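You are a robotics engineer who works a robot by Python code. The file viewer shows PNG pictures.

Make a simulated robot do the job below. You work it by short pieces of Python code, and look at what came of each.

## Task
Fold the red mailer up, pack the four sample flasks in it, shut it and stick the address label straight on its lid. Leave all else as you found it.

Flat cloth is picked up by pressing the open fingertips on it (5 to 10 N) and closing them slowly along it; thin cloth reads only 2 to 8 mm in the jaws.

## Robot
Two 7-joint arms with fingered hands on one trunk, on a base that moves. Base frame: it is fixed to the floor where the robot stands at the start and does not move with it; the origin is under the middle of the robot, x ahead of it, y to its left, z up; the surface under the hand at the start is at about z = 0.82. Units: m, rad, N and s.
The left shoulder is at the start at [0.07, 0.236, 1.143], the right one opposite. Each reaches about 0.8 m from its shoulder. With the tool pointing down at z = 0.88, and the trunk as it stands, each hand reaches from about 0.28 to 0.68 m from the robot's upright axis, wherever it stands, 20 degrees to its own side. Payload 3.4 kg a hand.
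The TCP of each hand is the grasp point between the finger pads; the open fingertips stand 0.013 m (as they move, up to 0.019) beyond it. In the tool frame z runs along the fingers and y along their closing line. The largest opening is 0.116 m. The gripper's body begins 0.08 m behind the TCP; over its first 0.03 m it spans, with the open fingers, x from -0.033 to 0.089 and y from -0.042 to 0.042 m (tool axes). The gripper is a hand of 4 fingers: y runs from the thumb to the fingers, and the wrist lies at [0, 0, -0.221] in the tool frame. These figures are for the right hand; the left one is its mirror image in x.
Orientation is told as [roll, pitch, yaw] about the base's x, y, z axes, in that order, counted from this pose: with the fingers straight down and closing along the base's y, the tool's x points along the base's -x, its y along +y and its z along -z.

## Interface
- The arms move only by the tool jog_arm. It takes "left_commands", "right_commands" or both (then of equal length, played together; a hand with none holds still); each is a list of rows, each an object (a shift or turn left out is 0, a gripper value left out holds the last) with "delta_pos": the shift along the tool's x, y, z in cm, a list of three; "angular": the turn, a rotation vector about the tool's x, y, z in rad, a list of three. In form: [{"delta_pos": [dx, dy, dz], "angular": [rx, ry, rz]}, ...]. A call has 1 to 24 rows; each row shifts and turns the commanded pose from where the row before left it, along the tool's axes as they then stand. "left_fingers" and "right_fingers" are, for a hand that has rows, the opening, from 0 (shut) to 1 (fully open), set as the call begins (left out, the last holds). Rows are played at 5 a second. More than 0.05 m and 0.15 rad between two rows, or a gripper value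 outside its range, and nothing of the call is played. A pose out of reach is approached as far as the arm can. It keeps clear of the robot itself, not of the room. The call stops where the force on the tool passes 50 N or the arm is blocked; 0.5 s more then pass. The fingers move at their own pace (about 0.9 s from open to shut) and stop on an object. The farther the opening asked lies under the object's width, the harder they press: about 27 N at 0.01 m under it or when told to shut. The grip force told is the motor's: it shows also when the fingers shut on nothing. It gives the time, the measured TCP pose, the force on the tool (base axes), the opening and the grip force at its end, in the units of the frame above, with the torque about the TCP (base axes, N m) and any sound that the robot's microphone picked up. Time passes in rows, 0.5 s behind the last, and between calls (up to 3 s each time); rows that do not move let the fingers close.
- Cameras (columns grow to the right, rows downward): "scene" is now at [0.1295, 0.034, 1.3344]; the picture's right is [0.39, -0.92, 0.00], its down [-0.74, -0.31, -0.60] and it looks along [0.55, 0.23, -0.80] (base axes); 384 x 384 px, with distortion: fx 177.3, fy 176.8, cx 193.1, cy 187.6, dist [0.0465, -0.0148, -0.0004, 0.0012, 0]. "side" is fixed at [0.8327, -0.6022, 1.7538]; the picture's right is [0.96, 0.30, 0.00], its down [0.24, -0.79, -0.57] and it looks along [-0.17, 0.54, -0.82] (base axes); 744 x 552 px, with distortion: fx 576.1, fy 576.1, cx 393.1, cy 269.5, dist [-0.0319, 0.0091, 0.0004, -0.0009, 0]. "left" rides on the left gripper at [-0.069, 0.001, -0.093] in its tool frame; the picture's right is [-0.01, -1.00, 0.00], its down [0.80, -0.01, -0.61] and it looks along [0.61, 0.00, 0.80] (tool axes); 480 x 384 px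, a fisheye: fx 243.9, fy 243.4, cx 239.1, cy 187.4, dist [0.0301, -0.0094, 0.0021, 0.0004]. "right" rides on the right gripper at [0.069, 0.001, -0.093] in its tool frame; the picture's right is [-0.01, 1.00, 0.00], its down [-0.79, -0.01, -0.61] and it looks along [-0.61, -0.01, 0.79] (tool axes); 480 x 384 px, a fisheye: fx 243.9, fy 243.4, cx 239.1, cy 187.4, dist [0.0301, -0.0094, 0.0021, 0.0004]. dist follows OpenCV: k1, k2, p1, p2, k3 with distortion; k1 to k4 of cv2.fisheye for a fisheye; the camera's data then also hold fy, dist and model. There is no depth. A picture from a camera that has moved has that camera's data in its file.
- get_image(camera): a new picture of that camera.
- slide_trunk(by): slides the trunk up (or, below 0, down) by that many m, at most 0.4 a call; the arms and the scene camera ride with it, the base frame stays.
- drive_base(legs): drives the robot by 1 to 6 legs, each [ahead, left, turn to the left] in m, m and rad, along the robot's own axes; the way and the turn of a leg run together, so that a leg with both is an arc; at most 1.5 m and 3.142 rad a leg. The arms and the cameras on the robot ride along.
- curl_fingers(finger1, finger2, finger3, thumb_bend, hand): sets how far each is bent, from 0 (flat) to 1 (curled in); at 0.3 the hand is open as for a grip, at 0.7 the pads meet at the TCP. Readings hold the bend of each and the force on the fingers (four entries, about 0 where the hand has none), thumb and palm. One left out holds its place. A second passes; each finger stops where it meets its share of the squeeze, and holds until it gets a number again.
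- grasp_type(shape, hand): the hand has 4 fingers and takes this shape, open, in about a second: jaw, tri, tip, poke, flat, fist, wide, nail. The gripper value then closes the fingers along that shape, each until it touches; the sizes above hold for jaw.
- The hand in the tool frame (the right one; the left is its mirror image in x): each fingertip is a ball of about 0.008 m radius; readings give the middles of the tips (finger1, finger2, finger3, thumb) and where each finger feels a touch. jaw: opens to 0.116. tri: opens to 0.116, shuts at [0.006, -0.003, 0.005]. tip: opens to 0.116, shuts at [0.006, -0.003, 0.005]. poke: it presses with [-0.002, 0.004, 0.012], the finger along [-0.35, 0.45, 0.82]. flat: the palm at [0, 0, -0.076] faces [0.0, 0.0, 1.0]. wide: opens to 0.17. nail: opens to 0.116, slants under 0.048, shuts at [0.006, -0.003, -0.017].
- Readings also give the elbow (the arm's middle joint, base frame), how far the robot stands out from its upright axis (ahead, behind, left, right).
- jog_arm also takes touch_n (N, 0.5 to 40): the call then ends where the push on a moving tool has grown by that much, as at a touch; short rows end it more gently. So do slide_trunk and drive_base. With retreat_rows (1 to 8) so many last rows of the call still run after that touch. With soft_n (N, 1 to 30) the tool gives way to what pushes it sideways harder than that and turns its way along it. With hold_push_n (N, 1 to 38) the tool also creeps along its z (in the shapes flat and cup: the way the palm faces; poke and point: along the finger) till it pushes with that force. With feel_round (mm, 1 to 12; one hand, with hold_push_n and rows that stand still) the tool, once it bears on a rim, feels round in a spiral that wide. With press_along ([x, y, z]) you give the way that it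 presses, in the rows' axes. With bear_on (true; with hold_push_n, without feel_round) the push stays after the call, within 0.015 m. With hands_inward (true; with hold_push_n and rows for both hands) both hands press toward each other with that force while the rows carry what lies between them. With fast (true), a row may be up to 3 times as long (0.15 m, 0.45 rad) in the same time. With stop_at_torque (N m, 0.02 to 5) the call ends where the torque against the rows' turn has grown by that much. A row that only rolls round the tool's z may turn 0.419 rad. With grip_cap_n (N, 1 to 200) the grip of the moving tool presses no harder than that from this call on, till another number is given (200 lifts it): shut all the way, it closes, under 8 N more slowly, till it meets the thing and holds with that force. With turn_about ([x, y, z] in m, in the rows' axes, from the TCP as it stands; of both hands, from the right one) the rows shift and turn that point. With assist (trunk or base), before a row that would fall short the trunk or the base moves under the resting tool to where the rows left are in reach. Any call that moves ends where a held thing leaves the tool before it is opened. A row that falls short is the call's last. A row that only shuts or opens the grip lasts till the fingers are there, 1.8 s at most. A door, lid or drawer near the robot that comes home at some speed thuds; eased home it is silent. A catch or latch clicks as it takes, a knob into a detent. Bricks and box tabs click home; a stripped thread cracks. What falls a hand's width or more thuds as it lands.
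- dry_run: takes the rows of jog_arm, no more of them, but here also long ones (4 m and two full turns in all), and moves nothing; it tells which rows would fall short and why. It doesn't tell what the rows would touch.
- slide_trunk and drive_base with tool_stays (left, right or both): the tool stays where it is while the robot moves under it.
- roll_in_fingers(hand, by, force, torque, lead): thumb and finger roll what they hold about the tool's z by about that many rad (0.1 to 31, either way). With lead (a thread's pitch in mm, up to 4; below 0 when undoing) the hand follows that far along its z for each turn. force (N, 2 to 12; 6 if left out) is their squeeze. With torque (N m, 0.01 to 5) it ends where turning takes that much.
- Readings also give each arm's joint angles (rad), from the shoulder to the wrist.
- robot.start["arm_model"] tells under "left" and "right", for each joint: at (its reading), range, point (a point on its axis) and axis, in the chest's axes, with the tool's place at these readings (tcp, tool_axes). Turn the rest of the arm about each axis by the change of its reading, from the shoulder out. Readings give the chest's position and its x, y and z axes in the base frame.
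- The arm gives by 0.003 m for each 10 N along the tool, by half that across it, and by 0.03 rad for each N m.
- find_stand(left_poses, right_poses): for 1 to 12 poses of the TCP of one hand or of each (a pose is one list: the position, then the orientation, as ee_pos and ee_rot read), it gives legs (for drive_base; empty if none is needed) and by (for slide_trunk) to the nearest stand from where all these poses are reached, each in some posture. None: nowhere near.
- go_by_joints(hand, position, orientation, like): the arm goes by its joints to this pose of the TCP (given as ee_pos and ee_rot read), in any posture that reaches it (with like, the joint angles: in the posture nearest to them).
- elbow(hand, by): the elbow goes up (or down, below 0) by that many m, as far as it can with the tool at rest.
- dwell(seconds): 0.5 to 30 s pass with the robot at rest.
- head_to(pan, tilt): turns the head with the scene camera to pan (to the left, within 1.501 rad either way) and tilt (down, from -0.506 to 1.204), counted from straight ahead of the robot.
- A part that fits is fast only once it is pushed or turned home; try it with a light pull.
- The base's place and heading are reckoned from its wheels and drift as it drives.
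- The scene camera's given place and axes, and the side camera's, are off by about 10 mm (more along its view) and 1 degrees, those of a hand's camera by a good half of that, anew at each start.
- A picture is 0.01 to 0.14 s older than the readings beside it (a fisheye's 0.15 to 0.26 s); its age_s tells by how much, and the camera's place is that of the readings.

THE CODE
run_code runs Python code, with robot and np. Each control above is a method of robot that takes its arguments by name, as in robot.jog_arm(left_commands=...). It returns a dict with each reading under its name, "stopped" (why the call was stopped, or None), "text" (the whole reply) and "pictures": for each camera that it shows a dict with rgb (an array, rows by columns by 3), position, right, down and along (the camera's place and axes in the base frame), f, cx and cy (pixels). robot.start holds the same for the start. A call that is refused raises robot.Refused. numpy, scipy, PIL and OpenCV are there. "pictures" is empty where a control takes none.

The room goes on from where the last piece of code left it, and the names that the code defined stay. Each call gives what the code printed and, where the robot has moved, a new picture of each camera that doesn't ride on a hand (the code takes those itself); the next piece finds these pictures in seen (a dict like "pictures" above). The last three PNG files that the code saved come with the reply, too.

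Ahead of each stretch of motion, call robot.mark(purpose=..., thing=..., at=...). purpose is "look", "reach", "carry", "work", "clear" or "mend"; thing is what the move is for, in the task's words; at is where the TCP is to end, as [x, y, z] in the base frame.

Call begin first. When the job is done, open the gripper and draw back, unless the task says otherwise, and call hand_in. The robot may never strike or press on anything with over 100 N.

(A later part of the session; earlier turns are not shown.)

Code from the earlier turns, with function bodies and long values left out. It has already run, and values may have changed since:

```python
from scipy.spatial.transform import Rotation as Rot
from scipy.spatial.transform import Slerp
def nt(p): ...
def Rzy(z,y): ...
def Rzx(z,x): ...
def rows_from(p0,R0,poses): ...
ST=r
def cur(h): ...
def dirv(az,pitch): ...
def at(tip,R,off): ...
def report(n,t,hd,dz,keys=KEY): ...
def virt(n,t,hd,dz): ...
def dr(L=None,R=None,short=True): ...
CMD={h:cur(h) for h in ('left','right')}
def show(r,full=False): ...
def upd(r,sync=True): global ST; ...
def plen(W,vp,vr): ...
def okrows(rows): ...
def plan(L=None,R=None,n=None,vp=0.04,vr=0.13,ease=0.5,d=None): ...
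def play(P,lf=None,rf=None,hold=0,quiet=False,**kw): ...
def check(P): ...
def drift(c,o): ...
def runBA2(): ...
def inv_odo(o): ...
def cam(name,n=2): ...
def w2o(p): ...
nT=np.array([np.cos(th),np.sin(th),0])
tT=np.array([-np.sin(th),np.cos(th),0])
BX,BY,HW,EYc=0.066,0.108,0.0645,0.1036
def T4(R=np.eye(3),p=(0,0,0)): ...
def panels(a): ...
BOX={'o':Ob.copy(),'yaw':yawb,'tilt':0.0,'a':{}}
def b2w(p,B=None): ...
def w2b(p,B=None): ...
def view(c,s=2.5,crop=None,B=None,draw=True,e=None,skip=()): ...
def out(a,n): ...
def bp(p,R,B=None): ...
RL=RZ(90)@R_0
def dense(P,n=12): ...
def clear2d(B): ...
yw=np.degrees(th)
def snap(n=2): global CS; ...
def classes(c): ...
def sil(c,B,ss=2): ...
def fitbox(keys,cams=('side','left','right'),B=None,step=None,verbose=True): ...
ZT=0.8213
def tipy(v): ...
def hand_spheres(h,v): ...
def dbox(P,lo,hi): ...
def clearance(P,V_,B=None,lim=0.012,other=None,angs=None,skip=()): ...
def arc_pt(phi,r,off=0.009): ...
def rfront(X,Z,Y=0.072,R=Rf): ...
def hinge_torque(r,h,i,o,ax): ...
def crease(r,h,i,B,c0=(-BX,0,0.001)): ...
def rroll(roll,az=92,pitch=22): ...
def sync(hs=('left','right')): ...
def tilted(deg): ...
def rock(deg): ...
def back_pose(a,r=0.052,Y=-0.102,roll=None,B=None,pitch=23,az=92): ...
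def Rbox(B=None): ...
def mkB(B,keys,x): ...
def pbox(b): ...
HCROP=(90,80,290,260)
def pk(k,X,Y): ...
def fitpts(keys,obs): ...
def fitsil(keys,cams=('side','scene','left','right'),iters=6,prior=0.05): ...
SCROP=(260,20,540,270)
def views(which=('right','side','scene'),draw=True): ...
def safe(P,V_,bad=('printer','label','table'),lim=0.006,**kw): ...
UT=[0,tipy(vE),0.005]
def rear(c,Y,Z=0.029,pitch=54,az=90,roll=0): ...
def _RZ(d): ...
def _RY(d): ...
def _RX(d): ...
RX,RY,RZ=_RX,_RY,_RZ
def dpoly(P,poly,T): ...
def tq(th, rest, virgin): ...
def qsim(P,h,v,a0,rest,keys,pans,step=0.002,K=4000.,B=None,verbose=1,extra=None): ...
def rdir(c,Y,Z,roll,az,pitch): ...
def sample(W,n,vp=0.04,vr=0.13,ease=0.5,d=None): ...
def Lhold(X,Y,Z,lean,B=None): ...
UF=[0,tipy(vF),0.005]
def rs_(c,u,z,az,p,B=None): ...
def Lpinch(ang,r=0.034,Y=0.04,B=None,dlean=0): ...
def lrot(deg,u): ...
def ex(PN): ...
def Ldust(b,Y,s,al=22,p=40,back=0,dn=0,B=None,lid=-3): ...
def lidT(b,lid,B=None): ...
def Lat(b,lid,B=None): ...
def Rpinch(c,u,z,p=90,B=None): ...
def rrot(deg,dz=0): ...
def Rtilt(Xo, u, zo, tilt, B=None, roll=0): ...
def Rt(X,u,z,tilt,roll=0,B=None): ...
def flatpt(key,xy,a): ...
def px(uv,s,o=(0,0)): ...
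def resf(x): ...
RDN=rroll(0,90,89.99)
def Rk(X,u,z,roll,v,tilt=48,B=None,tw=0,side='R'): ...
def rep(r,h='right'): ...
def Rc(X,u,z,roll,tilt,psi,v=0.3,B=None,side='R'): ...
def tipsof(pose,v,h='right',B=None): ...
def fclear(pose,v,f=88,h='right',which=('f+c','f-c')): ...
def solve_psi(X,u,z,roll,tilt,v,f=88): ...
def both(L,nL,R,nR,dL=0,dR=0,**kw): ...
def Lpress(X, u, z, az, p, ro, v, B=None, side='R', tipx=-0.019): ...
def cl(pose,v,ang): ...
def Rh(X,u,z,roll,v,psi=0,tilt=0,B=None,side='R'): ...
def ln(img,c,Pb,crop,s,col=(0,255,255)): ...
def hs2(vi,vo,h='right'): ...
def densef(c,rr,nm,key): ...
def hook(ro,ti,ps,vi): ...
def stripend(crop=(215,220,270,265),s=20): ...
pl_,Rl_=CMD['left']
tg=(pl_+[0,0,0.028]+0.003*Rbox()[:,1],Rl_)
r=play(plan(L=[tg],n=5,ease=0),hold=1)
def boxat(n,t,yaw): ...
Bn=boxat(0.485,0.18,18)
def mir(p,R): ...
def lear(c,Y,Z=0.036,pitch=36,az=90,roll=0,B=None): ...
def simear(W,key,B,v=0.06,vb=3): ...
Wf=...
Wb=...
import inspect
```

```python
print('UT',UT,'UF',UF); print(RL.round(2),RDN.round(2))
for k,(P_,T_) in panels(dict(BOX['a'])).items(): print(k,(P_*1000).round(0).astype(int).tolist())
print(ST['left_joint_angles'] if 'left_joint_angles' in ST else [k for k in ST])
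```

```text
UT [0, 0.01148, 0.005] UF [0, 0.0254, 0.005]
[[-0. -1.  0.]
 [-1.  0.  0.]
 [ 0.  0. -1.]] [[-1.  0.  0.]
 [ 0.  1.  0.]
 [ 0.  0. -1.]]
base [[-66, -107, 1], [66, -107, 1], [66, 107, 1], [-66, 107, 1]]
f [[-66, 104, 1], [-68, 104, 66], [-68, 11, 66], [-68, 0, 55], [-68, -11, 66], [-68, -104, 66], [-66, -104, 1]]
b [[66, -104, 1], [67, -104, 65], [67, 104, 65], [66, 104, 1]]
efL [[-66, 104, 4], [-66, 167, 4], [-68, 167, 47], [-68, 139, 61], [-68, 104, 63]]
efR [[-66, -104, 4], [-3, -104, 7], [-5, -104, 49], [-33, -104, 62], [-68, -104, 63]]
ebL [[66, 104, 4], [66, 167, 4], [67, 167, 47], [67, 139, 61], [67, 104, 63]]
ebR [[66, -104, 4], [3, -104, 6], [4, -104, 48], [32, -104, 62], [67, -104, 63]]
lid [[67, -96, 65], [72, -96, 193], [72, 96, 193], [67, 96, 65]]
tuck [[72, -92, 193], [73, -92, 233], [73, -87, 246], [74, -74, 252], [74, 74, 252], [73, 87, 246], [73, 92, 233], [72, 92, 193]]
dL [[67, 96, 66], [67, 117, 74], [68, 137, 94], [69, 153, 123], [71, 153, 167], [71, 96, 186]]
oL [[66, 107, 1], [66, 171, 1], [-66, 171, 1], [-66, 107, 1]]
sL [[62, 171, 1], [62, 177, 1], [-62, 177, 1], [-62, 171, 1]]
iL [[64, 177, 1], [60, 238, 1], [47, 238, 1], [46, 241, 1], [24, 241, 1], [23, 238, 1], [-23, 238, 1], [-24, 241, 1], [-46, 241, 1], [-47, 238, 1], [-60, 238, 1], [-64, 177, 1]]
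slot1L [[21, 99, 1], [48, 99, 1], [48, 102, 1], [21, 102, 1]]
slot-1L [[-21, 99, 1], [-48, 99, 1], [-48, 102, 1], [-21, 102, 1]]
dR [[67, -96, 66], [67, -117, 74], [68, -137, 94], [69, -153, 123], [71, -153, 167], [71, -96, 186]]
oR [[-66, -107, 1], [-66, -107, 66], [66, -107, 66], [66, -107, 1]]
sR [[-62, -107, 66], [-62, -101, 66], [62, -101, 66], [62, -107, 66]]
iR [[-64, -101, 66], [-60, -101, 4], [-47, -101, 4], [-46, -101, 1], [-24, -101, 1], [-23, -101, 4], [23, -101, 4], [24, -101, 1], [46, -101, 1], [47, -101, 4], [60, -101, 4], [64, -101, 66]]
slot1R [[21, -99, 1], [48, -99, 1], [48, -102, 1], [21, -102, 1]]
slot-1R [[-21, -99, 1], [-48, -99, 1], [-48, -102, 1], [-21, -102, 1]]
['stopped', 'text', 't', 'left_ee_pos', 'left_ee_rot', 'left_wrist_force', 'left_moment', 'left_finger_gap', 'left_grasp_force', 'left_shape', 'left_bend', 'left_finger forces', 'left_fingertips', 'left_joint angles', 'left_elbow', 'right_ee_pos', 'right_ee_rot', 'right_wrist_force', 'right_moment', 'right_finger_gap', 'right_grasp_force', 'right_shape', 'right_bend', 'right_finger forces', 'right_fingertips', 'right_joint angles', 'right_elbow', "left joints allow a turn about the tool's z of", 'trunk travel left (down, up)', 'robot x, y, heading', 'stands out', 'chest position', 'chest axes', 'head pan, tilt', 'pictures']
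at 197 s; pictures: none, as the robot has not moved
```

```python
def Rfront(Y=-0.04,z=0.035,lean=0,B=None,dX=0,ang=88):
    tip=np.array([-BX-z/np.tan(np.radians(ang))+dX,-Y,z])
    R=RX(-lean)@RY(ang-90)@RL
    return bp(*mir(*at(tip,R,[0,0,0.005])),B)
Bn=boxat(0.485,0.18,18)
print(tipsof(CMD['left'],0.3,'left'),tipsof(CMD['right'],0.13))
print(Rfront(lean=10)[1].round(2))
pr,Rr=CMD['right']; pl,Rl=CMD['left']
def rmid(a,b,u): return Slerp([0,1],Rot.from_matrix([a,b]))(u).as_matrix()
G=Rfront(lean=0)
WR=[(pr+[0,0,0.035],Rr),(pr+[0,0,0.072],Rr),((pr+G[0])/2*[1,1,0]+[0,0,pr[2]+0.085],rmid(Rr,G[1],0.55)),Rfront(z=0.092,ang=90,dX=-0.001),Rfront(z=0.06),G]
Ls=lear(-0.105,0.15,0.042,40,90,0,Bn)
Lh=(0.37*nT+0.385*tT+[0,0,ZT+0.14],Ls[1])
WL=[(b2w(w2b(pl)+[-0.01,0.05,0.035]),Rl),(b2w([-0.02,0.05,0.135]),rmid(Rl,Ls[1],0.3)),Lh]
P=both(WL,10,WR,18)
check(P); safe(P,{'left':[0.3,0.25,0.2,0.15,0.1,0.06],'right':[0.13,0.18,0.23,0.28,0.3]},show=0.010)
print(nt(Lh[0]-0.221*Lh[1][:,2]))
```

```text
[[8, -94, 74], [45, -85, 74], [37, -54, 35], [0, -63, 35]] [[-88, -87, 16], [-51, -94, 17], [-56, -124, 17], [-94, -117, 17]]
[[ 0.2  -0.98 -0.  ]
 [-0.96 -0.2   0.18]
 [-0.17 -0.03 -0.98]]
19 rows: every row is in reach
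{'r f:f+cmid': (0.0038, 0), 'r f:f+omid': (0.0084, 0), 'r f:f+otip': (0.0076, 0), 'r efR:f+omid': (0.0063, 0), 'r efR:f+otip': (0.0008, 0), 'r oR:f+omid': (0.0093, 0), 'r oR:f+otip': (0.0038, 0), 'r oR:f-otip': (0.0088, 0), 'r iR:f+omid': (0.0035, 0), 'r iR:f+otip': (-0.002, 0), 'hands': (0.0266, 1, 'f+cmid', 'f+oprox'), 'r sR:f+omid': (0.0071, 1), 'r sR:f+otip': (0.0009, 1)}
[0.3177 0.546 ]
at 197 s; pictures: scene, side
```

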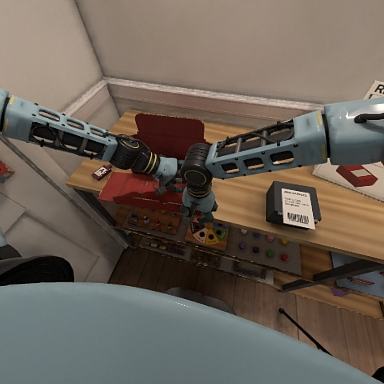

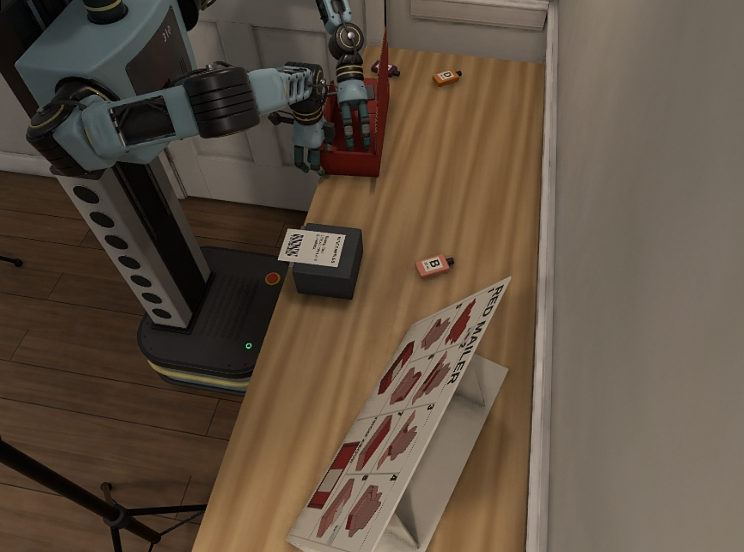

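```python
robot.mark(purpose='reach',thing='front wall of the red mailer',at=G[0].round(3).tolist())
r=play(P,lf=0.06,rf=0.3,hold=0)
snap()
fitsil(['x','y','yaw','f','b','lid'])
out(np.hstack([view(CS['side'],3,SCROP),view(CS['scene'],750/180,HCROP)[:750]]),'a.png')
out(np.hstack([view(CS['left'],1.8,e=None),view(CS['right'],1.8)]),'b.png'); rep(r)
```

```text
t: 201.5
left_ee_pos: [0.3207, 0.4247, 0.9619]
left_ee_rot: [0.876, 0.0, -2.705]
left_wrist_force: [-0.9, 0.5, 0.5]
left_finger_gap: 0.0075
left_grasp_force: 0.1
left_finger forces: [0.0, 0.0, 0.0, 0.0, 0.1, 0.1]
left_joint angles: [0.288, 2.316, -0.822, 2.372, 0.045, 0.731, 1.134]
left_elbow: [0.0215, 0.581, 1.3118]
right_ee_pos: [0.3808, 0.2976, 0.8629]
right_ee_rot: [-0.036, -0.002, 1.779]
right_wrist_force: [0.2, 0.6, 0.4]
right_finger_gap: 0.0347
right_grasp_force: 0.1
right_finger forces: [0.1, 0.0, 0.0, 0.0, 0.1, 0.0]
right_joint angles: [1.765, -0.161, -1.908, 1.504, 1.759, -1.216, -1.62]
right_elbow: [0.384, 0.0046, 1.1818]
left joints allow a turn about the tool's z of: [4.887, -2.269]
right joints allow a turn about the tool's z of: [4.363, -1.396]
left off plan mm [-0.2 -2.1  0.6] deg 0.2
right off plan mm [ 0.2 -0.5  1.1] deg 0.2
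box n,t [0.477 0.294] dz 0.0005 yaw rel 5.0 tilt 0.0 roll 0.0 {'f': 87.1, 'efL': 0.0, 'efR': 90.0, 'b': 89.6, 'lid': -1.0, 'ebR': 90.0, 'tuck': 0.0, 'oR': 90.0, 'sR': 90.0, 'iR': 180.0, 'dL': 0.0}
{'side': 205, 'scene': 148, 'left': 120, 'right': 120} rms 1.30
right tips [[-91.7, -57.3, 35.4], [-93.1, -18.7, 35.5], [-41.1, -19.7, 36.9], [-41.5, -57.7, 37.5]] F [0.3 0.5 0.4] [0.58, 0.58, 0.58, 0.58]
at 202 s; pictures: scene, side, a.png, b.png
```

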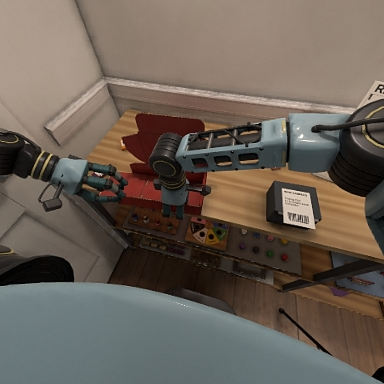

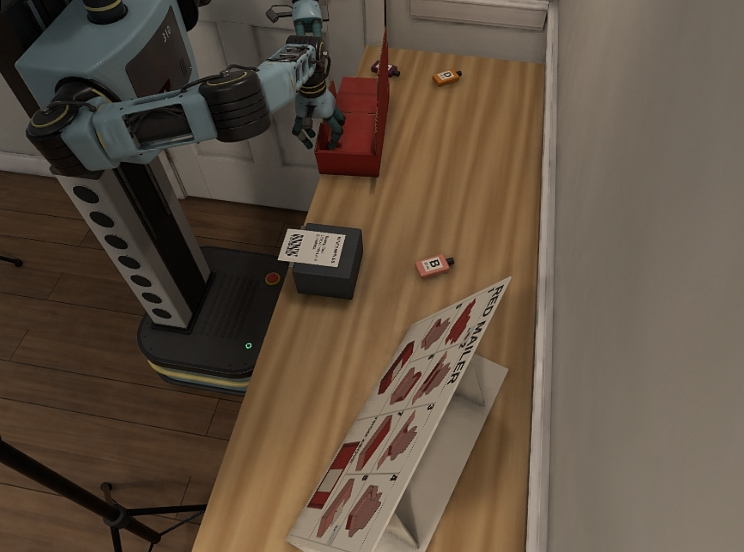

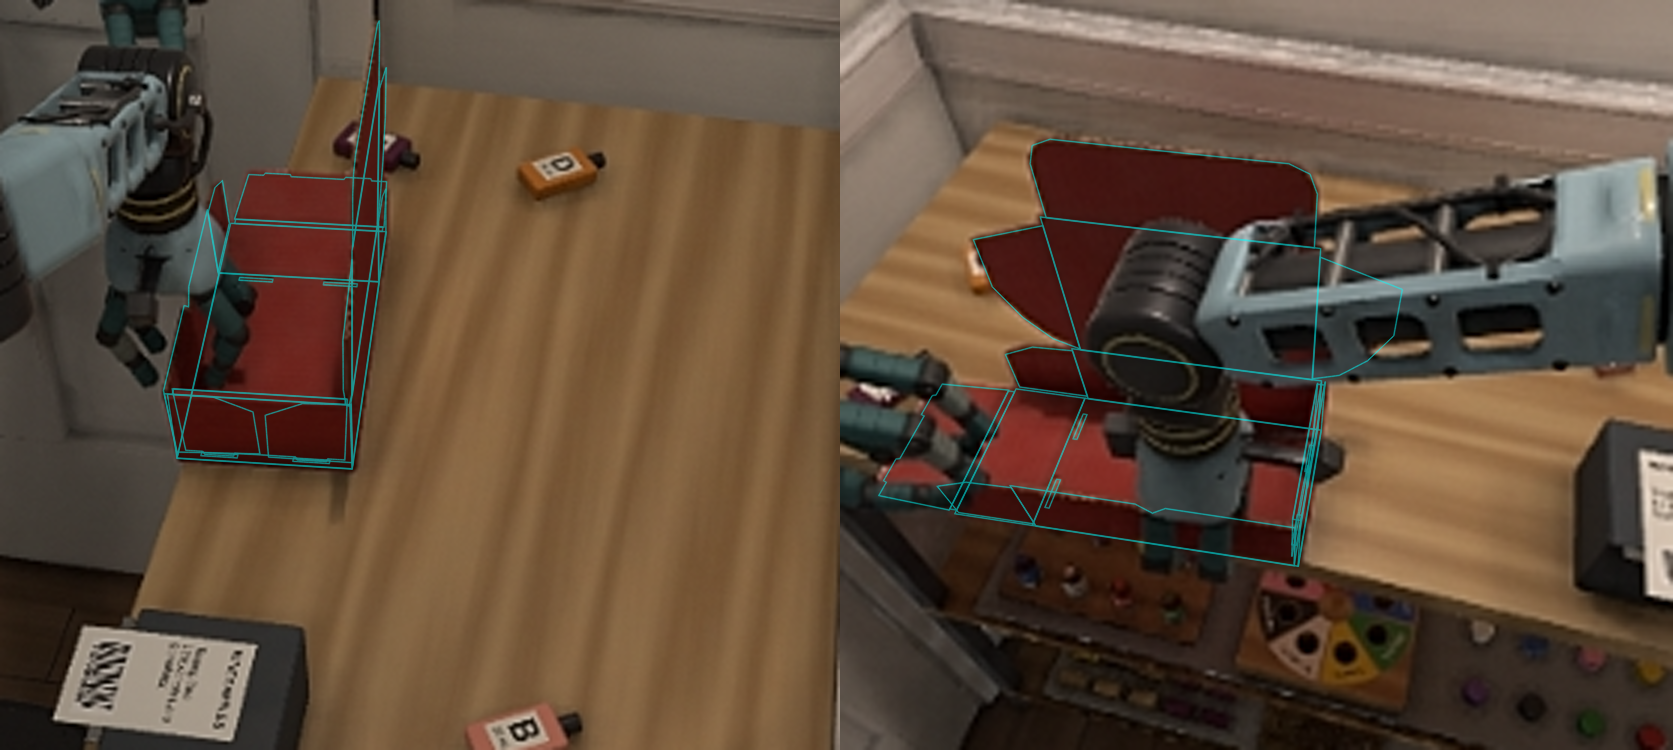

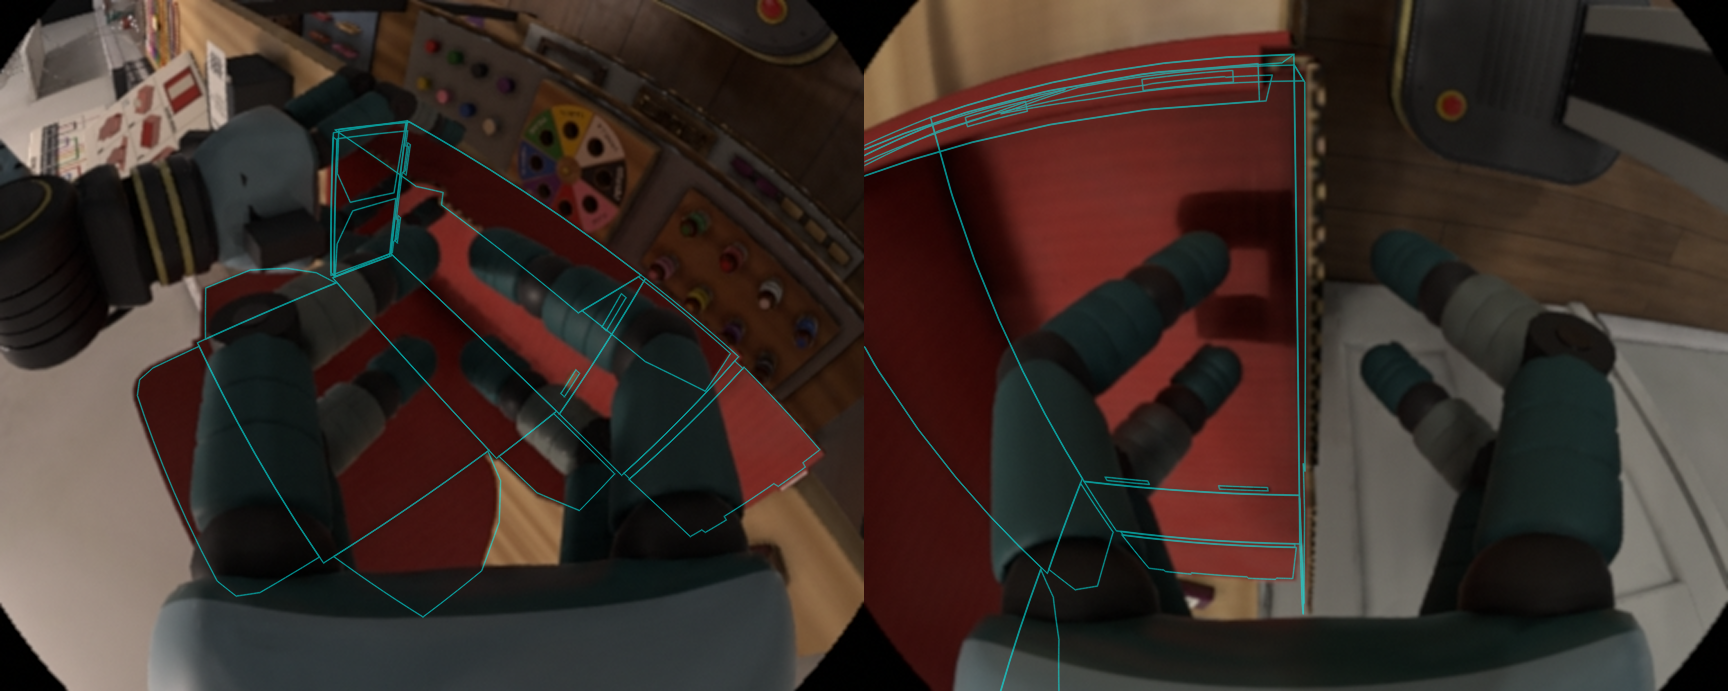

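```python
BOX['a'].update(f=87.5,b=89.5)
Bn=boxat(0.52,0.19,30)
Z_,p_=0.042,40
Wf=[lear(c,Y,Z_,p_,90,0,Bn) for c,Y in [(-0.105,0.15),(-0.075,0.148),(-0.052,0.130),(-0.038,0.105),(-0.032,0.088),(-0.024,0.105),(-0.012,0.15)]]
simear(Wf,'efL',Bn)
Wb=[lear(c,Y,Z_,p_,az,0,Bn) for c,Y,az in [(0.105,0.157,90),(0.075,0.155,90),(0.048,0.140,87),(0.028,0.117,80),(0.022,0.097,75),(0.024,0.086,74),(0.014,0.105,75),(0.0,0.15,80)]]
simear(Wb,'ebL',Bn)
```

```text
0 {'efL': 0} {}
3 {'efL': 19} {'efL:f+omid': 1.4}
6 {'efL': 48} {'efL:f+omid': 0.6, 'efL:f+otip': 0.7}
9 {'efL': 77} {'efL:f+otip': 1.2}
12 {'efL': 143} {'efL:f+cmid': 5.3, 'efL:f+ctip': 5.4}
15 {'efL': 133} {'efL:f+ctip': 1.7}
18 {'efL': 94} {}
21 {'efL': 94} {}
22 {'efL': 94} {}
rest {'efL': 94}
{'hands': (1.2721, 0, 'f+ctip', 'wrist'), 'l f:f+cmid': (0.0017, 10), 'l f:f+ctip': (0.0015, 10), 'l f:f-ctip': (0.0064, 12)}
0 {'ebL': 0} {}
3 {'ebL': 14} {'ebL:f+cmid': 1.0}
6 {'ebL': 40} {'ebL:f+cmid': 0.5, 'ebL:f+ctip': 0.8}
9 {'ebL': 66} {'ebL:f+ctip': 1.0}
12 {'ebL': 89} {'ebL:f+ctip': 0.9}
15 {'ebL': 117} {'ebL:f+otip': 2.1}
18 {'ebL': 110} {'ebL:f+otip': 1.0}
21 {'ebL': 77} {}
24 {'ebL': 77} {}
25 {'ebL': 77} {}
rest {'ebL': 77}
{'hands': (1.297, 15, 'cam', 'f+cmid'), 'l dL:f+omid': (-0.0029, 8), 'l dL:f+oprox': (0.0032, 8)}
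at 202 s; pictures: none, as the robot has not moved
```

```python
import itertools
c6,r6,n6=hand_spheres('left',0.06)
def earpose(key,th,r,Z,p,az,roll,B):
    # hand pose whose leading upper tip touches the ear (angle th) at radius r
    s=1 if key=='efL' else -1; t=np.radians(th)
    PN=panels(dict(B['a'],**{key:th})); poly,T=PN[key]
    h=poly[0][:2]*0.45+poly[-1][:2]*0.55 if abs(poly[-1][1]-0.1036)<0.002 else poly[0][:2]
    d=np.array([s*np.sin(t),np.cos(t)]); nrm=np.array([-s*np.cos(t),np.sin(t)])
    pw,Rw=lear(0,0,Z,p,az,roll,B); W=w2b(pw+c6@Rw.T,B)
    idx=[i for i,n in enumerate(n6) if n.endswith('tip')]
    j=idx[int(np.argmin(W[idx,:2]@nrm))]
    sh=h+r*d+0.0092*nrm-W[j,:2]
    return sh,W+np.r_[sh,0],PN,n6[j]
def evalp(key,th,r,Z,p,az,roll,B):
    sh,W,PN,nm=earpose(key,th,r,Z,p,az,roll,B)
    o={k:float((dpoly(W,*PN[k])-r6).min()) for k in('dL','oL','sL','iL','base','b','f','lid',key)}
    return sh,o,nm
res=[]
for Z,p,roll in itertools.product((0.03,0.034,0.038,0.042,0.046),(30,36,42,48,54),(-30,-15,0,15,30)):
    worst=1
    for th,r,az in [(0,0.047,90),(20,0.047,90),(40,0.049,88),(55,0.049,85),(70,0.048,82)]:
        sh,o,nm=evalp('ebL',th,r,Z,p,az,roll,Bn); worst=min(worst,min(v for k,v in o.items() if k!='ebL'))
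    res.append((round(worst,4),Z,p,roll))
print(sorted(res)[::-1][:12])
```

```text
[(0.0043, 0.038, 48, -30), (0.0043, 0.034, 48, -30), (0.0032, 0.034, 54, -30), (0.0029, 0.034, 48, -15), (0.0028, 0.042, 48, -30), (0.0027, 0.03, 54, -30), (0.0026, 0.03, 54, -15), (0.0019, 0.03, 48, -15), (0.0017, 0.042, 36, 30), (0.0014, 0.046, 48, -30), (0.0012, 0.038, 54, -30), (0.0009, 0.046, 30, 0)]
at 202 s; pictures: none, as the robot has not moved
```

```python
def earpath(key,spec,Z,p,roll,B):
    W=[]
    for th,r,az in spec:
        sh,o,nm=evalp(key,th,r,Z,p,az,roll,B); print(th,(sh*1000).round(),nm,{k:round(v*1000,1) for k,v in o.items() if v<0.008})
        W.append((sh[0],sh[1],az))
    return W
Wb_=earpath('ebL',[(0,0.046,90),(25,0.046,90),(50,0.047,88),(75,0.046,82),(100,0.044,76),(120,0.044,70),(138,0.046,66)],0.036,46,-20,Bn)
print()
Wf_=earpath('efL',[(0,0.044,90),(25,0.044,90),(50,0.044,90),(75,0.044,92),(100,0.044,98),(120,0.044,104),(138,0.046,108)],0.038,46,0,Bn)
```

```text
0 [101. 139.] f-ctip {'ebL': -5.1}
25 [ 81. 138.] f-ctip {'dL': -3.8, 'ebL': 0.3}
50 [ 54. 146.] f+ctip {'oL': 6.5, 'sL': 6.7, 'iL': 6.7, 'ebL': 0.2}
75 [ 41. 132.] f+ctip {'dL': 3.1, 'oL': 6.5, 'sL': 6.9, 'iL': 7.1, 'ebL': 0.2}
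100 [ 38. 114.] f+ctip {'dL': -6.7, 'oL': 6.5, 'sL': 7.4, 'iL': 7.6, 'ebL': 0.2}
120 [ 39. 100.] f+ctip {'dL': -8.9, 'oL': 6.5, 'b': 1.8, 'ebL': -0.7}
138 [14. 64.] f+otip {'oL': 7.1, 'base': 6.5, 'ebL': -2.9}

0 [-96. 148.] f+otip {'efL': -1.8}
25 [-76. 147.] f+otip {'efL': -1.6}
50 [-59. 139.] f+otip {'efL': -1.3}
75 [-46. 125.] f+otip {'efL': -0.9}
100 [ -4. 102.] f+ctip {'efL': -0.5}
120 [-6. 85.] f+ctip {'dL': 3.3, 'efL': -0.2}
138 [-12.  70.] f+ctip {'dL': 0.4, 'efL': -0.0}
at 202 s; pictures: none, as the robot has not moved
```

```python
Z_,p_=0.035,43
Wf=[lear(c,Y,Z_,p_,az,0,Bn) for c,Y,az in [(-0.108,0.15,90),(-0.075,0.148,90),(-0.052,0.132,90),(-0.034,0.110,93),(-0.022,0.088,96),(-0.019,0.082,97),(-0.012,0.10,95),(0.0,0.15,92)]]
simear(Wf,'efL',Bn,vb=2)
Wb=[lear(c,Y,Z_,p_,az,0,Bn) for c,Y,az in [(0.105,0.157,90),(0.075,0.154,90),(0.046,0.141,87),(0.026,0.118,80),(0.019,0.097,75),(0.021,0.083,73),(0.012,0.103,75),(0.0,0.15,80)]]
simear(Wb,'ebL',Bn,vb=2)
```

```text
0 {'efL': 0} {}
2 {'efL': 7} {'efL:f+omid': 0.5}
4 {'efL': 24} {'efL:f+omid': 1.9}
6 {'efL': 43} {'efL:f+omid': 1.4}
8 {'efL': 63} {'efL:f+omid': 1.1}
10 {'efL': 81} {'efL:f+omid': 0.7, 'efL:f+otip': 0.5}
12 {'efL': 102} {'efL:f+cmid': 1.7, 'efL:f+ctip': 1.9}
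14 {'efL': 128} {'efL:f+cmid': 0.6, 'efL:f+ctip': 1.7}
16 {'efL': 137} {'efL:f+cmid': 0.5, 'efL:f+ctip': 1.5}
18 {'efL': 112} {'efL:f+ctip': 0.8}
20 {'efL': 88} {'efL:f+ctip': 0.2}
22 {'efL': 79} {}
24 {'efL': 79} {}
25 {'efL': 79} {}
rest {'efL': 79}
{'hands': (1.2692, 0, 'f+ctip', 'wrist'), 'l sL:f-omid': (0.0053, 11), 'l iL:f-omid': (0.0053, 3), 'l oL:f-omid': (0.0053, 11), 'l oL:f-cmid': (0.0053, 12), 'l iL:f-cmid': (0.0053, 9), 'l sL:f-cmid': (0.0053, 11), 'l f:f+cmid': (0.0075, 10), 'l f:f+ctip': (0.0073, 10), 'l table:f-omid': (0.0078, 11), 'l base:f-cmid': (0.0079, 15), 'l base:f-omid': (0.0076, 15)}
0 {'ebL': 0} {}
2 {'ebL': 6} {'ebL:f+cmid': 0.5}
4 {'ebL': 23} {'ebL:f+cmid': 1.7}
6 {'ebL': 40} {'ebL:f+cmid': 1.4}
8 {'ebL': 56} {'ebL:f+cmid': 0.6, 'ebL:f+ctip': 0.3}
10 {'ebL': 72} {'ebL:f+cmid': 0.4, 'ebL:f+ctip': 0.5}
12 {'ebL': 87} {'ebL:f+cmid': 0.3, 'ebL:f+ctip': 0.6}
14 {'ebL': 101} {'ebL:f+cmid': 0.2, 'ebL:f+ctip': 0.7}
16 {'ebL': 126} {'ebL:f+omid': 0.8, 'ebL:f+otip': 1.0}
18 {'ebL': 126} {'ebL:f+omid': 0.5, 'ebL:f+otip': 0.9}
20 {'ebL': 94} {'ebL:f+otip': 0.4}
22 {'ebL': 78} {}
24 {'ebL': 77} {}
26 {'ebL': 77} {}
rest {'ebL': 77}
{'l table:f-cmid': (0.0078, 0), 'l table:f-omid': (0.0078, 0), 'hands': (1.2896, 16, 'cam', 'f+cmid'), 'l iL:f-cmid': (0.0053, 3), 'l sL:f-cmid': (0.0053, 12), 'l oL:f-cmid': (0.0053, 12), 'l dL:f+omid': (0.0009, 8), 'l iL:f-omid': (0.0053, 7), 'l dL:f+oprox': (0.0054, 8), 'l oL:f-omid': (0.0053, 14), 'l sL:f-omid': (0.0053, 13), 'l base:f-cmid': (0.0076, 16)}
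at 202 s; pictures: none, as the robot has not moved
```

```python
import io,contextlib
def B4(B): return T4(Rbox(B),B['o'])
def hold_rel(h='right'): return np.linalg.inv(B4(BOX))@T4(CMD[h][1],CMD[h][0])
def held_at(H,B): T=B4(B)@H; return T[:3,3],T[:3,:3]
def box_from(H,pose):
    T=T4(pose[1],pose[0])@np.linalg.inv(H); B=mkB(BOX,[],[]); B['o']=np.r_[T[:2,3],BOX['o'][2]]; B['yaw']=np.degrees(np.arctan2(T[1,0],T[0,0])); return B
def safe_mov(P,V_,H,h='right',lim=0.012,angs=None,skip=()):
    res={}
    for i in range(len(P[h])):
        s=io.StringIO(); Vi={k:(v[min(i,len(v)-1)] if isinstance(v,(list,np.ndarray)) else v) for k,v in V_.items()}
        with contextlib.redirect_stdout(s): clearance({k:[P[k][i]] for k in P},Vi,B=box_from(H,P[h][i]),lim=lim,angs=[angs[i]] if angs else None,skip=skip)
        for k,v in eval(s.getvalue()).items():
            if k not in res or v[0]<res[k][0]: res[k]=(v[0],i)
    print(res)
HR=hold_rel()
Gn=held_at(HR,Bn)
P=both([(Wf[0][0]+[-0.015,0.02,0.045],Wf[0][1]),Wf[0]],10,[Gn],10,dL=3)
check(P); safe_mov(P,{'left':0.06,'right':0.02},HR)
```

```text
13 rows: left hand would fall short: row 6, 7, 8, 9, 10 (row 6: joint 4 at its end (1 is at the shoulder); short by 0.011 m and 0.017 rad; the last pose is in reach with the trunk moved by 0.05 m; with assist the robot looks for a place from which the rows are in reach)
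{'r f:f+cmid': (0.0055, 0), 'r f:f+ctip': (-0.0007, 0), 'r f:f-cmid': (0.0073, 0), 'r f:f-ctip': (0.001, 0), 'r f:f+omid': (0.0055, 0), 'r f:f+otip': (-0.0007, 0), 'r f:f-omid': (0.0074, 0), 'r f:f-otip': (0.0011, 0), 'hands': (0.0786, 0), 'l efL:f+omid': (0.0105, 12)}
at 202 s; pictures: scene, side
```

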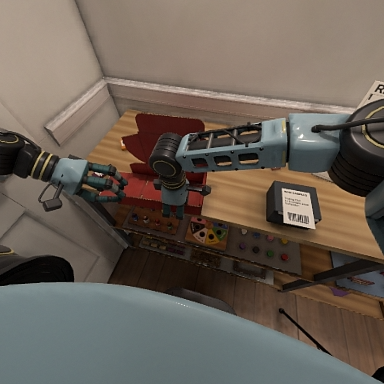

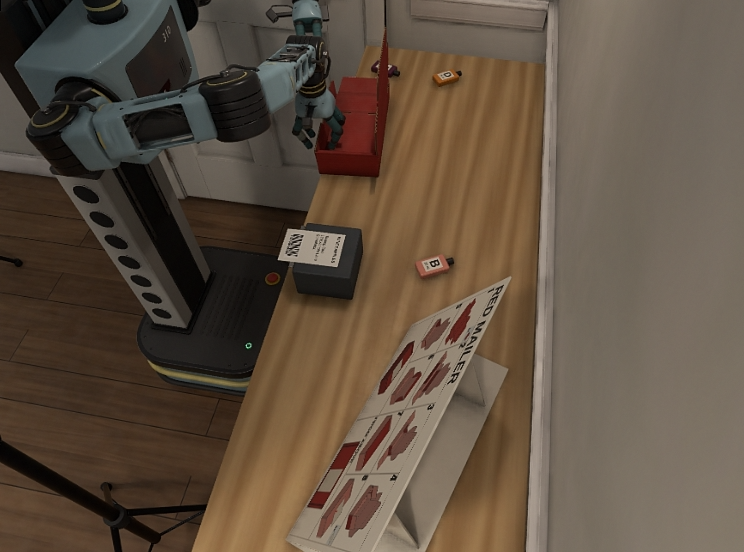

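```python
Bn=boxat(0.518,0.215,28)
def earW(B):
    Wf=[lear(c,Y,Z_,p_,az,0,B) for c,Y,az in [(-0.110,0.148,102),(-0.077,0.146,101),(-0.053,0.130,99),(-0.035,0.109,97),(-0.022,0.088,97),(-0.019,0.081,97),(-0.012,0.10,95),(0.002,0.15,92)]]
    Wm=[lear(c,Y,Z_+0.003,p_,az,0,B) for c,Y,az in [(0.022,0.182,90),(0.067,0.192,90),(0.104,0.183,90)]]
    Wb=[lear(c,Y,Z_,p_,az,0,B) for c,Y,az in [(0.106,0.16,90),(0.075,0.154,90),(0.046,0.141,87),(0.026,0.118,80),(0.019,0.097,75),(0.021,0.082,73),(0.012,0.103,75),(0.0,0.15,80)]]
    return Wf,Wm,Wb
Wf,Wm,Wb=earW(Bn)
simear(Wf,'efL',Bn,vb=4)
Gn=held_at(HR,Bn)
P=both([(Wf[0][0]+[-0.008,0.02,0.045],Wf[0][1]),Wf[0]],10,[Gn],9,dL=2)
safe_mov(P,{'left':0.06,'right':0.02},HR)
def drylong(L=None,R=None):
    a={}
    n=max(len(L or []),len(R or []))
    for h,W in(('left',L),('right',R)):
        if W: W=list(W)+[W[-1]]*(n-len(W)); a[h+'_commands']=rows_from(*CMD[h],W)
    t=robot.dry_run(**a)['text']; print('\n'.join(l for l in t.split('\n') if 'fingertips' not in l))
drylong([P['left'][6]]+Wf+Wm+Wb,[Gn])
def ls_(c,u,z,az,p,B=None): return bp(*mir(*at([c,-u,z],rroll(0,az,p),UF)),B)
WLf=[ls_(*a,Bn) for a in [(-0.13,0.24,0.03,88,25),(-0.12,0.25,-0.03,88,18),(-0.035,0.215,-0.03,88,18),(-0.035,0.19,0.04,88,20),(-0.03,0.154,0.083,88,28),(-0.03,0.117,0.111,90,38),(-0.03,0.091,0.111,90,50),(-0.03,0.071,0.098,90,61),(-0.03,0.069,0.07,90,74),(-0.03,0.076,0.035,90,85)]]
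drylong([Wf[3]]+WLf,[Gn])
print([nt(p-0.221*R[:,2]).tolist() for p,R in WLf])
```

```text
0 {'efL': 0} {}
4 {'efL': 25} {'efL:f+omid': 2.2}
8 {'efL': 68} {'efL:f+omid': 1.2}
12 {'efL': 105} {'efL:f+cmid': 1.6, 'efL:f+ctip': 2.0}
16 {'efL': 138} {'efL:f+cmid': 0.6, 'efL:f+ctip': 1.6}
20 {'efL': 88} {'efL:f+ctip': 0.2}
24 {'efL': 80} {}
25 {'efL': 80} {}
rest {'efL': 80}
{'l iL:f-omid': (0.0053, 1), 'hands': (1.2987, 0, 'f+ctip', 'wrist'), 'l oL:f-omid': (0.0053, 11), 'l sL:f-omid': (0.0053, 10), 'l iL:f-cmid': (0.0053, 7), 'l oL:f-cmid': (0.0053, 12), 'l sL:f-cmid': (0.0053, 11), 'l table:f-omid': (0.0078, 10), 'l f:f+cmid': (0.007, 10), 'l f:f+ctip': (0.0067, 10), 'l base:f-omid': (0.0076, 15), 'l base:f-cmid': (0.0078, 15)}
{'r f:f+cmid': (0.0055, 0), 'r f:f+ctip': (-0.0007, 0), 'r f:f-cmid': (0.0073, 0), 'r f:f-ctip': (0.001, 0), 'r f:f+omid': (0.0055, 0), 'r f:f+otip': (-0.0007, 0), 'r f:f-omid': (0.0074, 0), 'r f:f-otip': (0.0011, 0), 'hands': (0.0779, 0), 'l efL:f-otip': (0.0116, 9), 'l efL:f-omid': (0.0099, 11), 'l iL:f-omid': (0.0118, 11)}
every row is in reach
every row is in reach
[[0.1828, 0.5526], [0.1833, 0.5723], [0.2748, 0.5813], [0.2874, 0.5578], [0.3135, 0.52], [0.3456, 0.4753], [0.3715, 0.4267], [0.3963, 0.38], [0.4184, 0.3384], [0.4347, 0.3078]]
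at 202 s; pictures: scene, side
```

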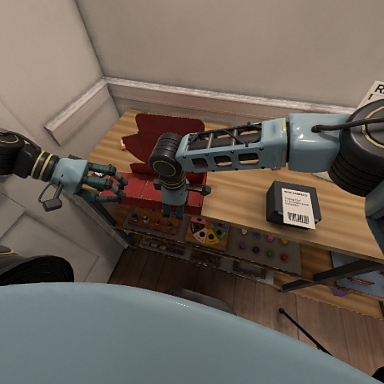

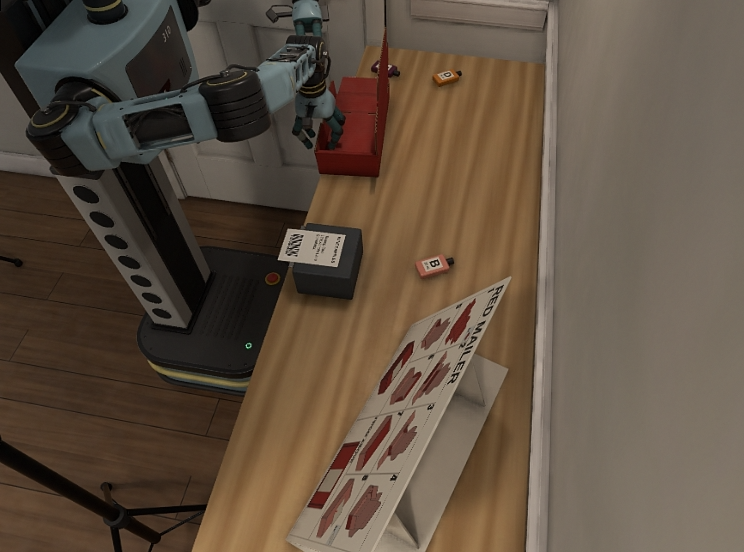

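```python
P=both([(Wf[0][0]+[-0.010,0.02,0.045],Wf[0][1]),Wf[0]],10,[Gn],9,dL=5,dR=3)
safe_mov(P,{'left':0.06,'right':0.02},HR)
robot.mark(purpose='carry',thing='red mailer',at=Gn[0].round(3).tolist())
r=play(P,rf=0.0)
BOX.update(mkB(Bn,[],[]))
snap()
fitsil(['x','y','yaw','f','b','lid','oL'])
out(np.hstack([view(CS['side'],3,SCROP),view(CS['scene'],750/180,HCROP)[:750]]),'a.png')
out(np.hstack([view(CS['left'],1.8,e=None),view(CS['right'],1.8)]),'b.png'); rep(r)
```

```text
{'r f:f+cmid': (0.0055, 0), 'r f:f+ctip': (-0.0007, 0), 'r f:f-cmid': (0.0073, 0), 'r f:f-ctip': (0.001, 0), 'r f:f+omid': (0.0055, 0), 'r f:f+otip': (-0.0007, 0), 'r f:f-omid': (0.0074, 0), 'r f:f-otip': (0.0011, 0), 'hands': (0.0699, 0), 'l efL:f-omid': (0.0099, 14), 'l iL:f-omid': (0.0118, 14)}
t: 206.5
left_ee_pos: [0.3091, 0.3438, 0.8518]
left_ee_rot: [0.824, -0.002, -2.739]
left_wrist_force: [0.6, 1.1, 0.1]
left_finger_gap: 0.0075
left_grasp_force: 0.0
left_finger forces: [0.1, 0.0, 0.1, 0.0, 0.1, 0.0]
left_joint angles: [-0.291, 1.991, -0.499, 2.454, -0.182, 0.209, 1.148]
left_elbow: [0.0962, 0.6309, 1.2337]
right_ee_pos: [0.4551, 0.206, 0.864]
right_ee_rot: [-0.038, -0.001, 2.175]
right_wrist_force: [-0.2, 0.9, -0.1]
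right_finger_gap: 0.0002
right_grasp_force: 27.4
right_finger forces: [25.7, 24.7, 24.7, 0.1, 25.6, 0.0]
right_touch: [[0.0187, 0.0013, 0.0032], [-0.0184, 0.0018, 0.0047], [-0.0188, -0.0007, 0.0046], [0.019, -0.002, 0.0036]]
right_joint angles: [1.756, 0.176, -1.941, 1.644, 1.703, -1.201, -2.206]
right_elbow: [0.403, -0.0875, 1.1847]
left joints allow a turn about the tool's z of: [4.887, -3.142]
right joints allow a turn about the tool's z of: [5.585, -0.698]
left off plan mm [ 0.2 -1.  -0. ] deg 0.3
right off plan mm [-0.3 -0.3  2.2] deg 0.3
box n,t [0.5189 0.216 ] dz 0.0005 yaw rel 27.6 tilt 0.0 roll 0.0 {'f': 91.0, 'efL': 0.0, 'efR': 90.0, 'b': 88.4, 'lid': 1.5, 'ebR': 90.0, 'tuck': 0.0, 'oR': 90.0, 'sR': 90.0, 'iR': 180.0, 'dL': 0.0, 'oL': 1.2}
{'side': 170, 'scene': 160, 'left': 80, 'right': 72} rms 1.24
right tips [[-74.7, -58.3, 37.6], [-75.3, -20.5, 37.7], [-62.6, -20.3, 38.6], [-62.7, -58.6, 39.1]] F [ 0.3  0.9 -0.1] [0.71, 0.71, 0.71, 0.72]
at 207 s; pictures: scene, side, a.png, b.png
```

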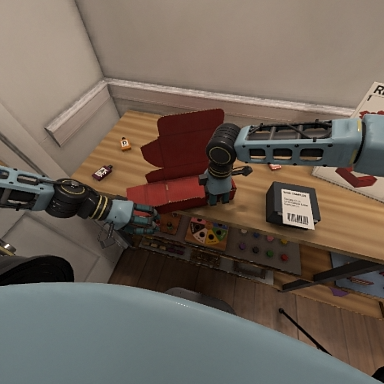

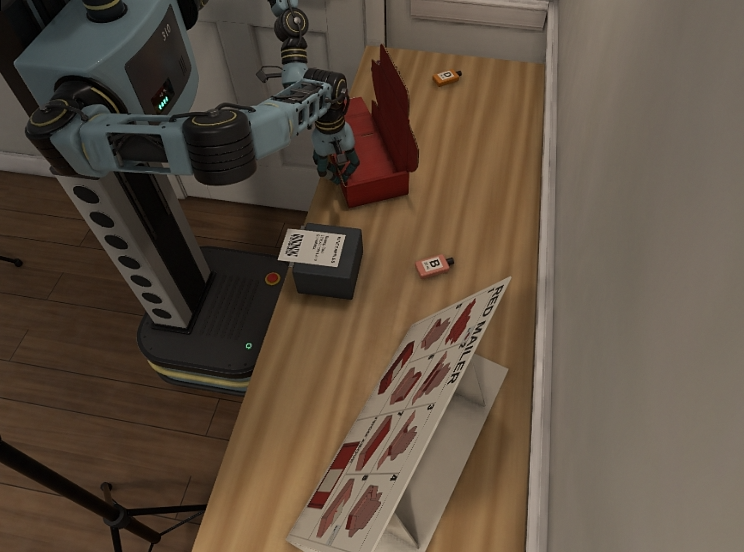

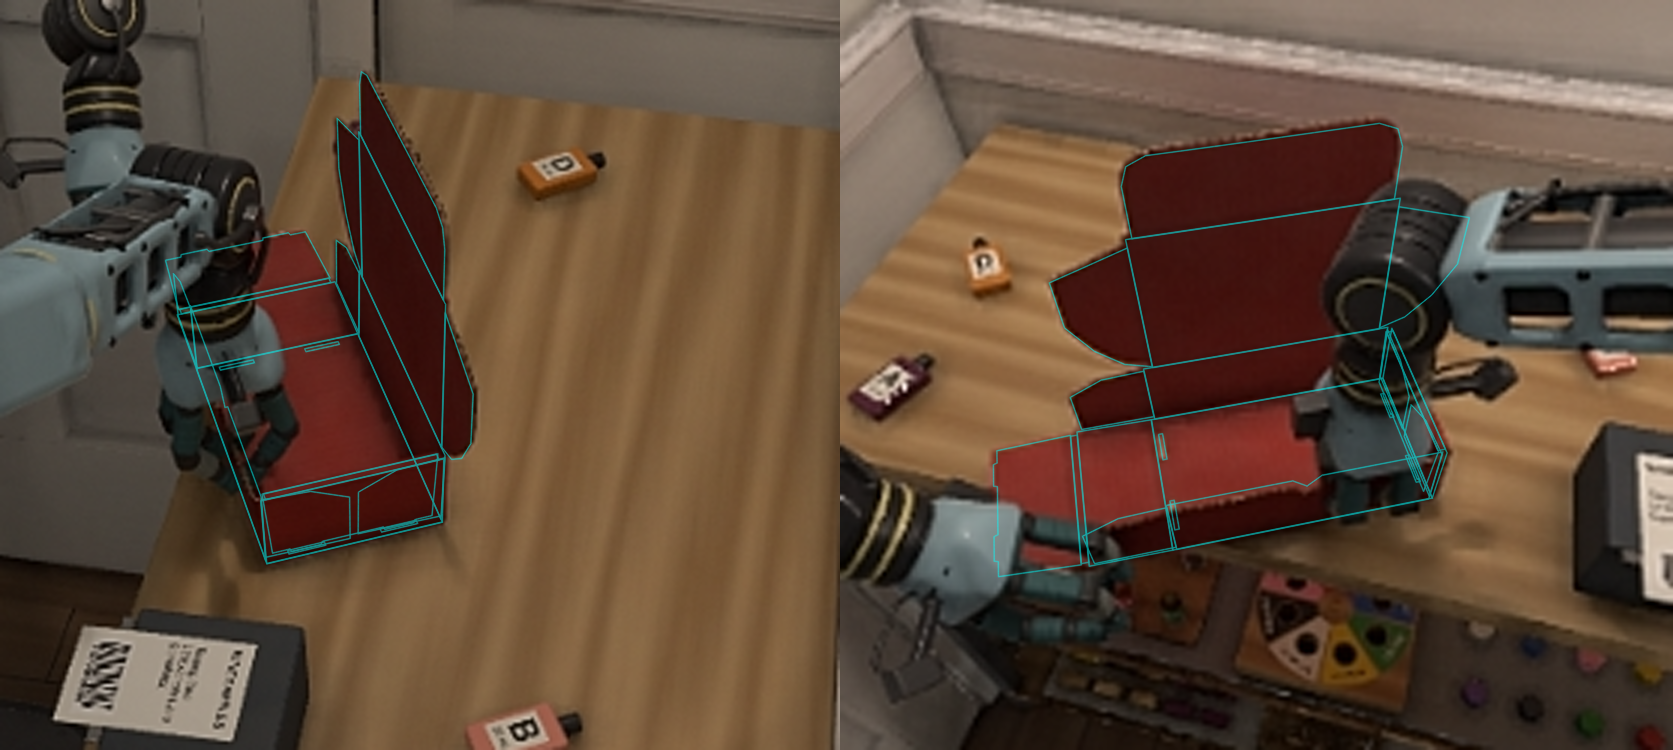

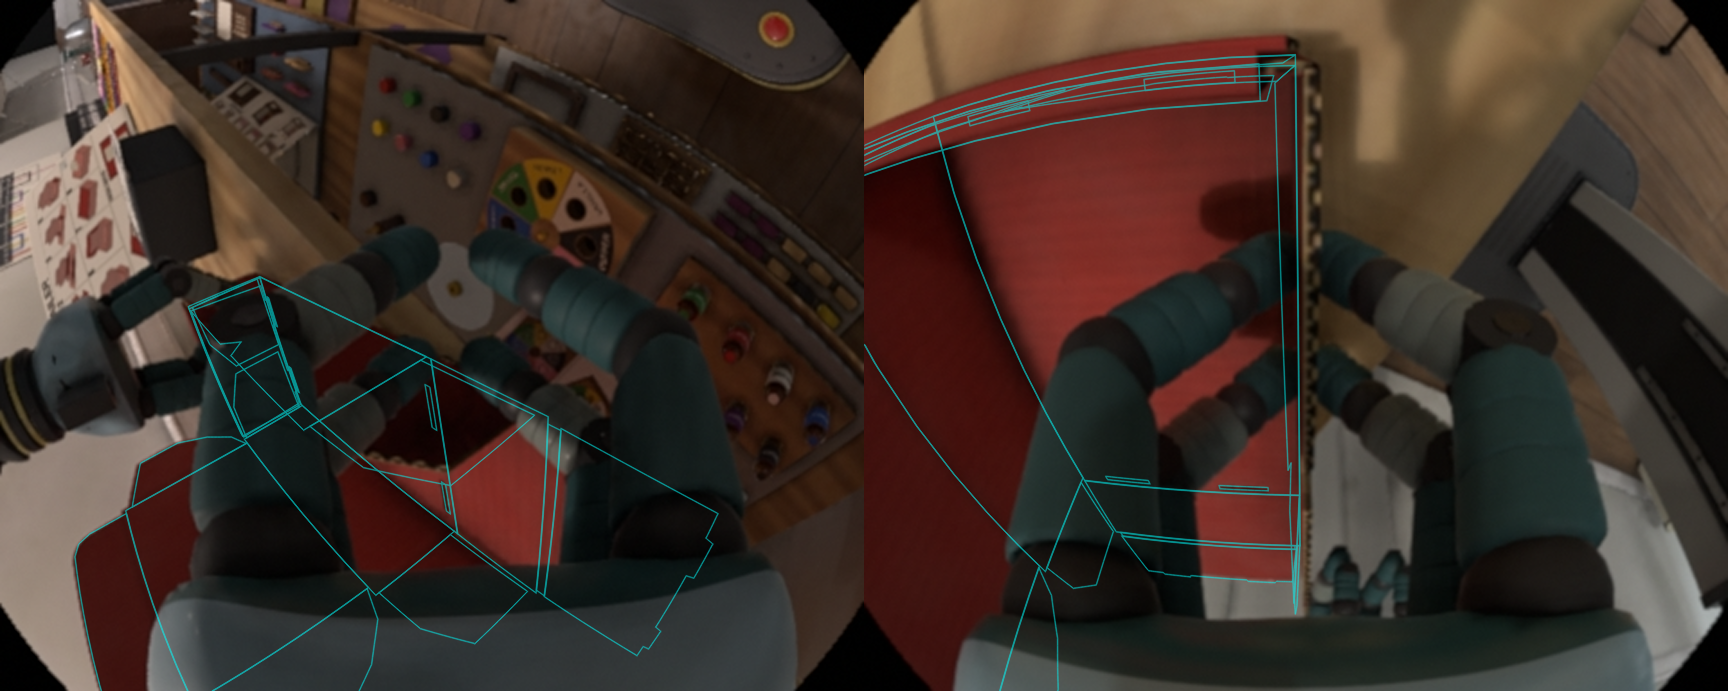

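```python
BOX['a'].update(f=87.3,b=89,lid=0.5,oL=0)
Wf,Wm,Wb=earW(BOX)
def chain(segs,h='left'):
    sv=CMD[h]; o=[]
    for W,kw in segs:
        p=plan(**{('L' if h=='left' else 'R'):W},**kw)[h]; o+=p; CMD[h]=p[-1]
    CMD[h]=sv; return {h:o}
P=chain([(Wf[1:6],dict(vp=0.013)),([Wf[5]],dict(n=1)),(Wf[6:]+Wm+Wb[:1],dict(vp=0.022,ease=0.3)),(Wb[1:6],dict(vp=0.013,ease=0.3)),([Wb[5]],dict(n=1)),(Wb[6:],dict(vp=0.02))])
check(P)
log,rest=qsim([CMD['left']]+P['left'],'left',0.06,BOX['a'],{},['efL','ebL'],['efL','ebL'],verbose=3)
safe(P,{'left':0.06,'right':0.02},angs=[{k:l[k] for k in('efL','ebL')} for l in log[1:]],skip=('efL','ebL'),show=0.005)
```

```text
37 rows: every row is in reach
0 {'efL': 0, 'ebL': 0} {}
3 {'efL': 24, 'ebL': 0} {'efL:f+omid': 2.1}
6 {'efL': 83, 'ebL': 0} {'efL:f+omid': 0.7, 'efL:f+otip': 0.5}
9 {'efL': 133, 'ebL': 0} {'efL:f+cmid': 0.4, 'efL:f+ctip': 1.5}
12 {'efL': 112, 'ebL': 0} {'efL:f+ctip': 0.8}
15 {'efL': 80, 'ebL': 0} {}
18 {'efL': 80, 'ebL': 0} {}
21 {'efL': 80, 'ebL': 0} {}
24 {'efL': 80, 'ebL': 24} {'ebL:f+cmid': 1.8}
27 {'efL': 80, 'ebL': 67} {'ebL:f+cmid': 0.6, 'ebL:f+ctip': 0.4}
30 {'efL': 89, 'ebL': 103} {'efL:f+cmid': 4.5, 'efL:f-ctip': 3.2, 'ebL:f+cmid': 0.1, 'ebL:f+ctip': 0.8}
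33 {'efL': 108, 'ebL': 136} {'efL:f-ctip': 0.4, 'ebL:f+omid': 0.8, 'ebL:f+otip': 1.2}
36 {'efL': 53, 'ebL': 78} {'efL:f+cmid': 12.0, 'efL:f+ctip': 1.3, 'efL:f-ctip': 11.8}
37 {'efL': 40, 'ebL': 78} {'efL:f+cmid': 0.6}
rest {'efL': 80, 'ebL': 78}
{'hands': (0.0814, 31, 'f+cmid', 'f-omid'), 'l dL:f+omid': (0.0013, 26)}
at 207 s; pictures: scene, side
```

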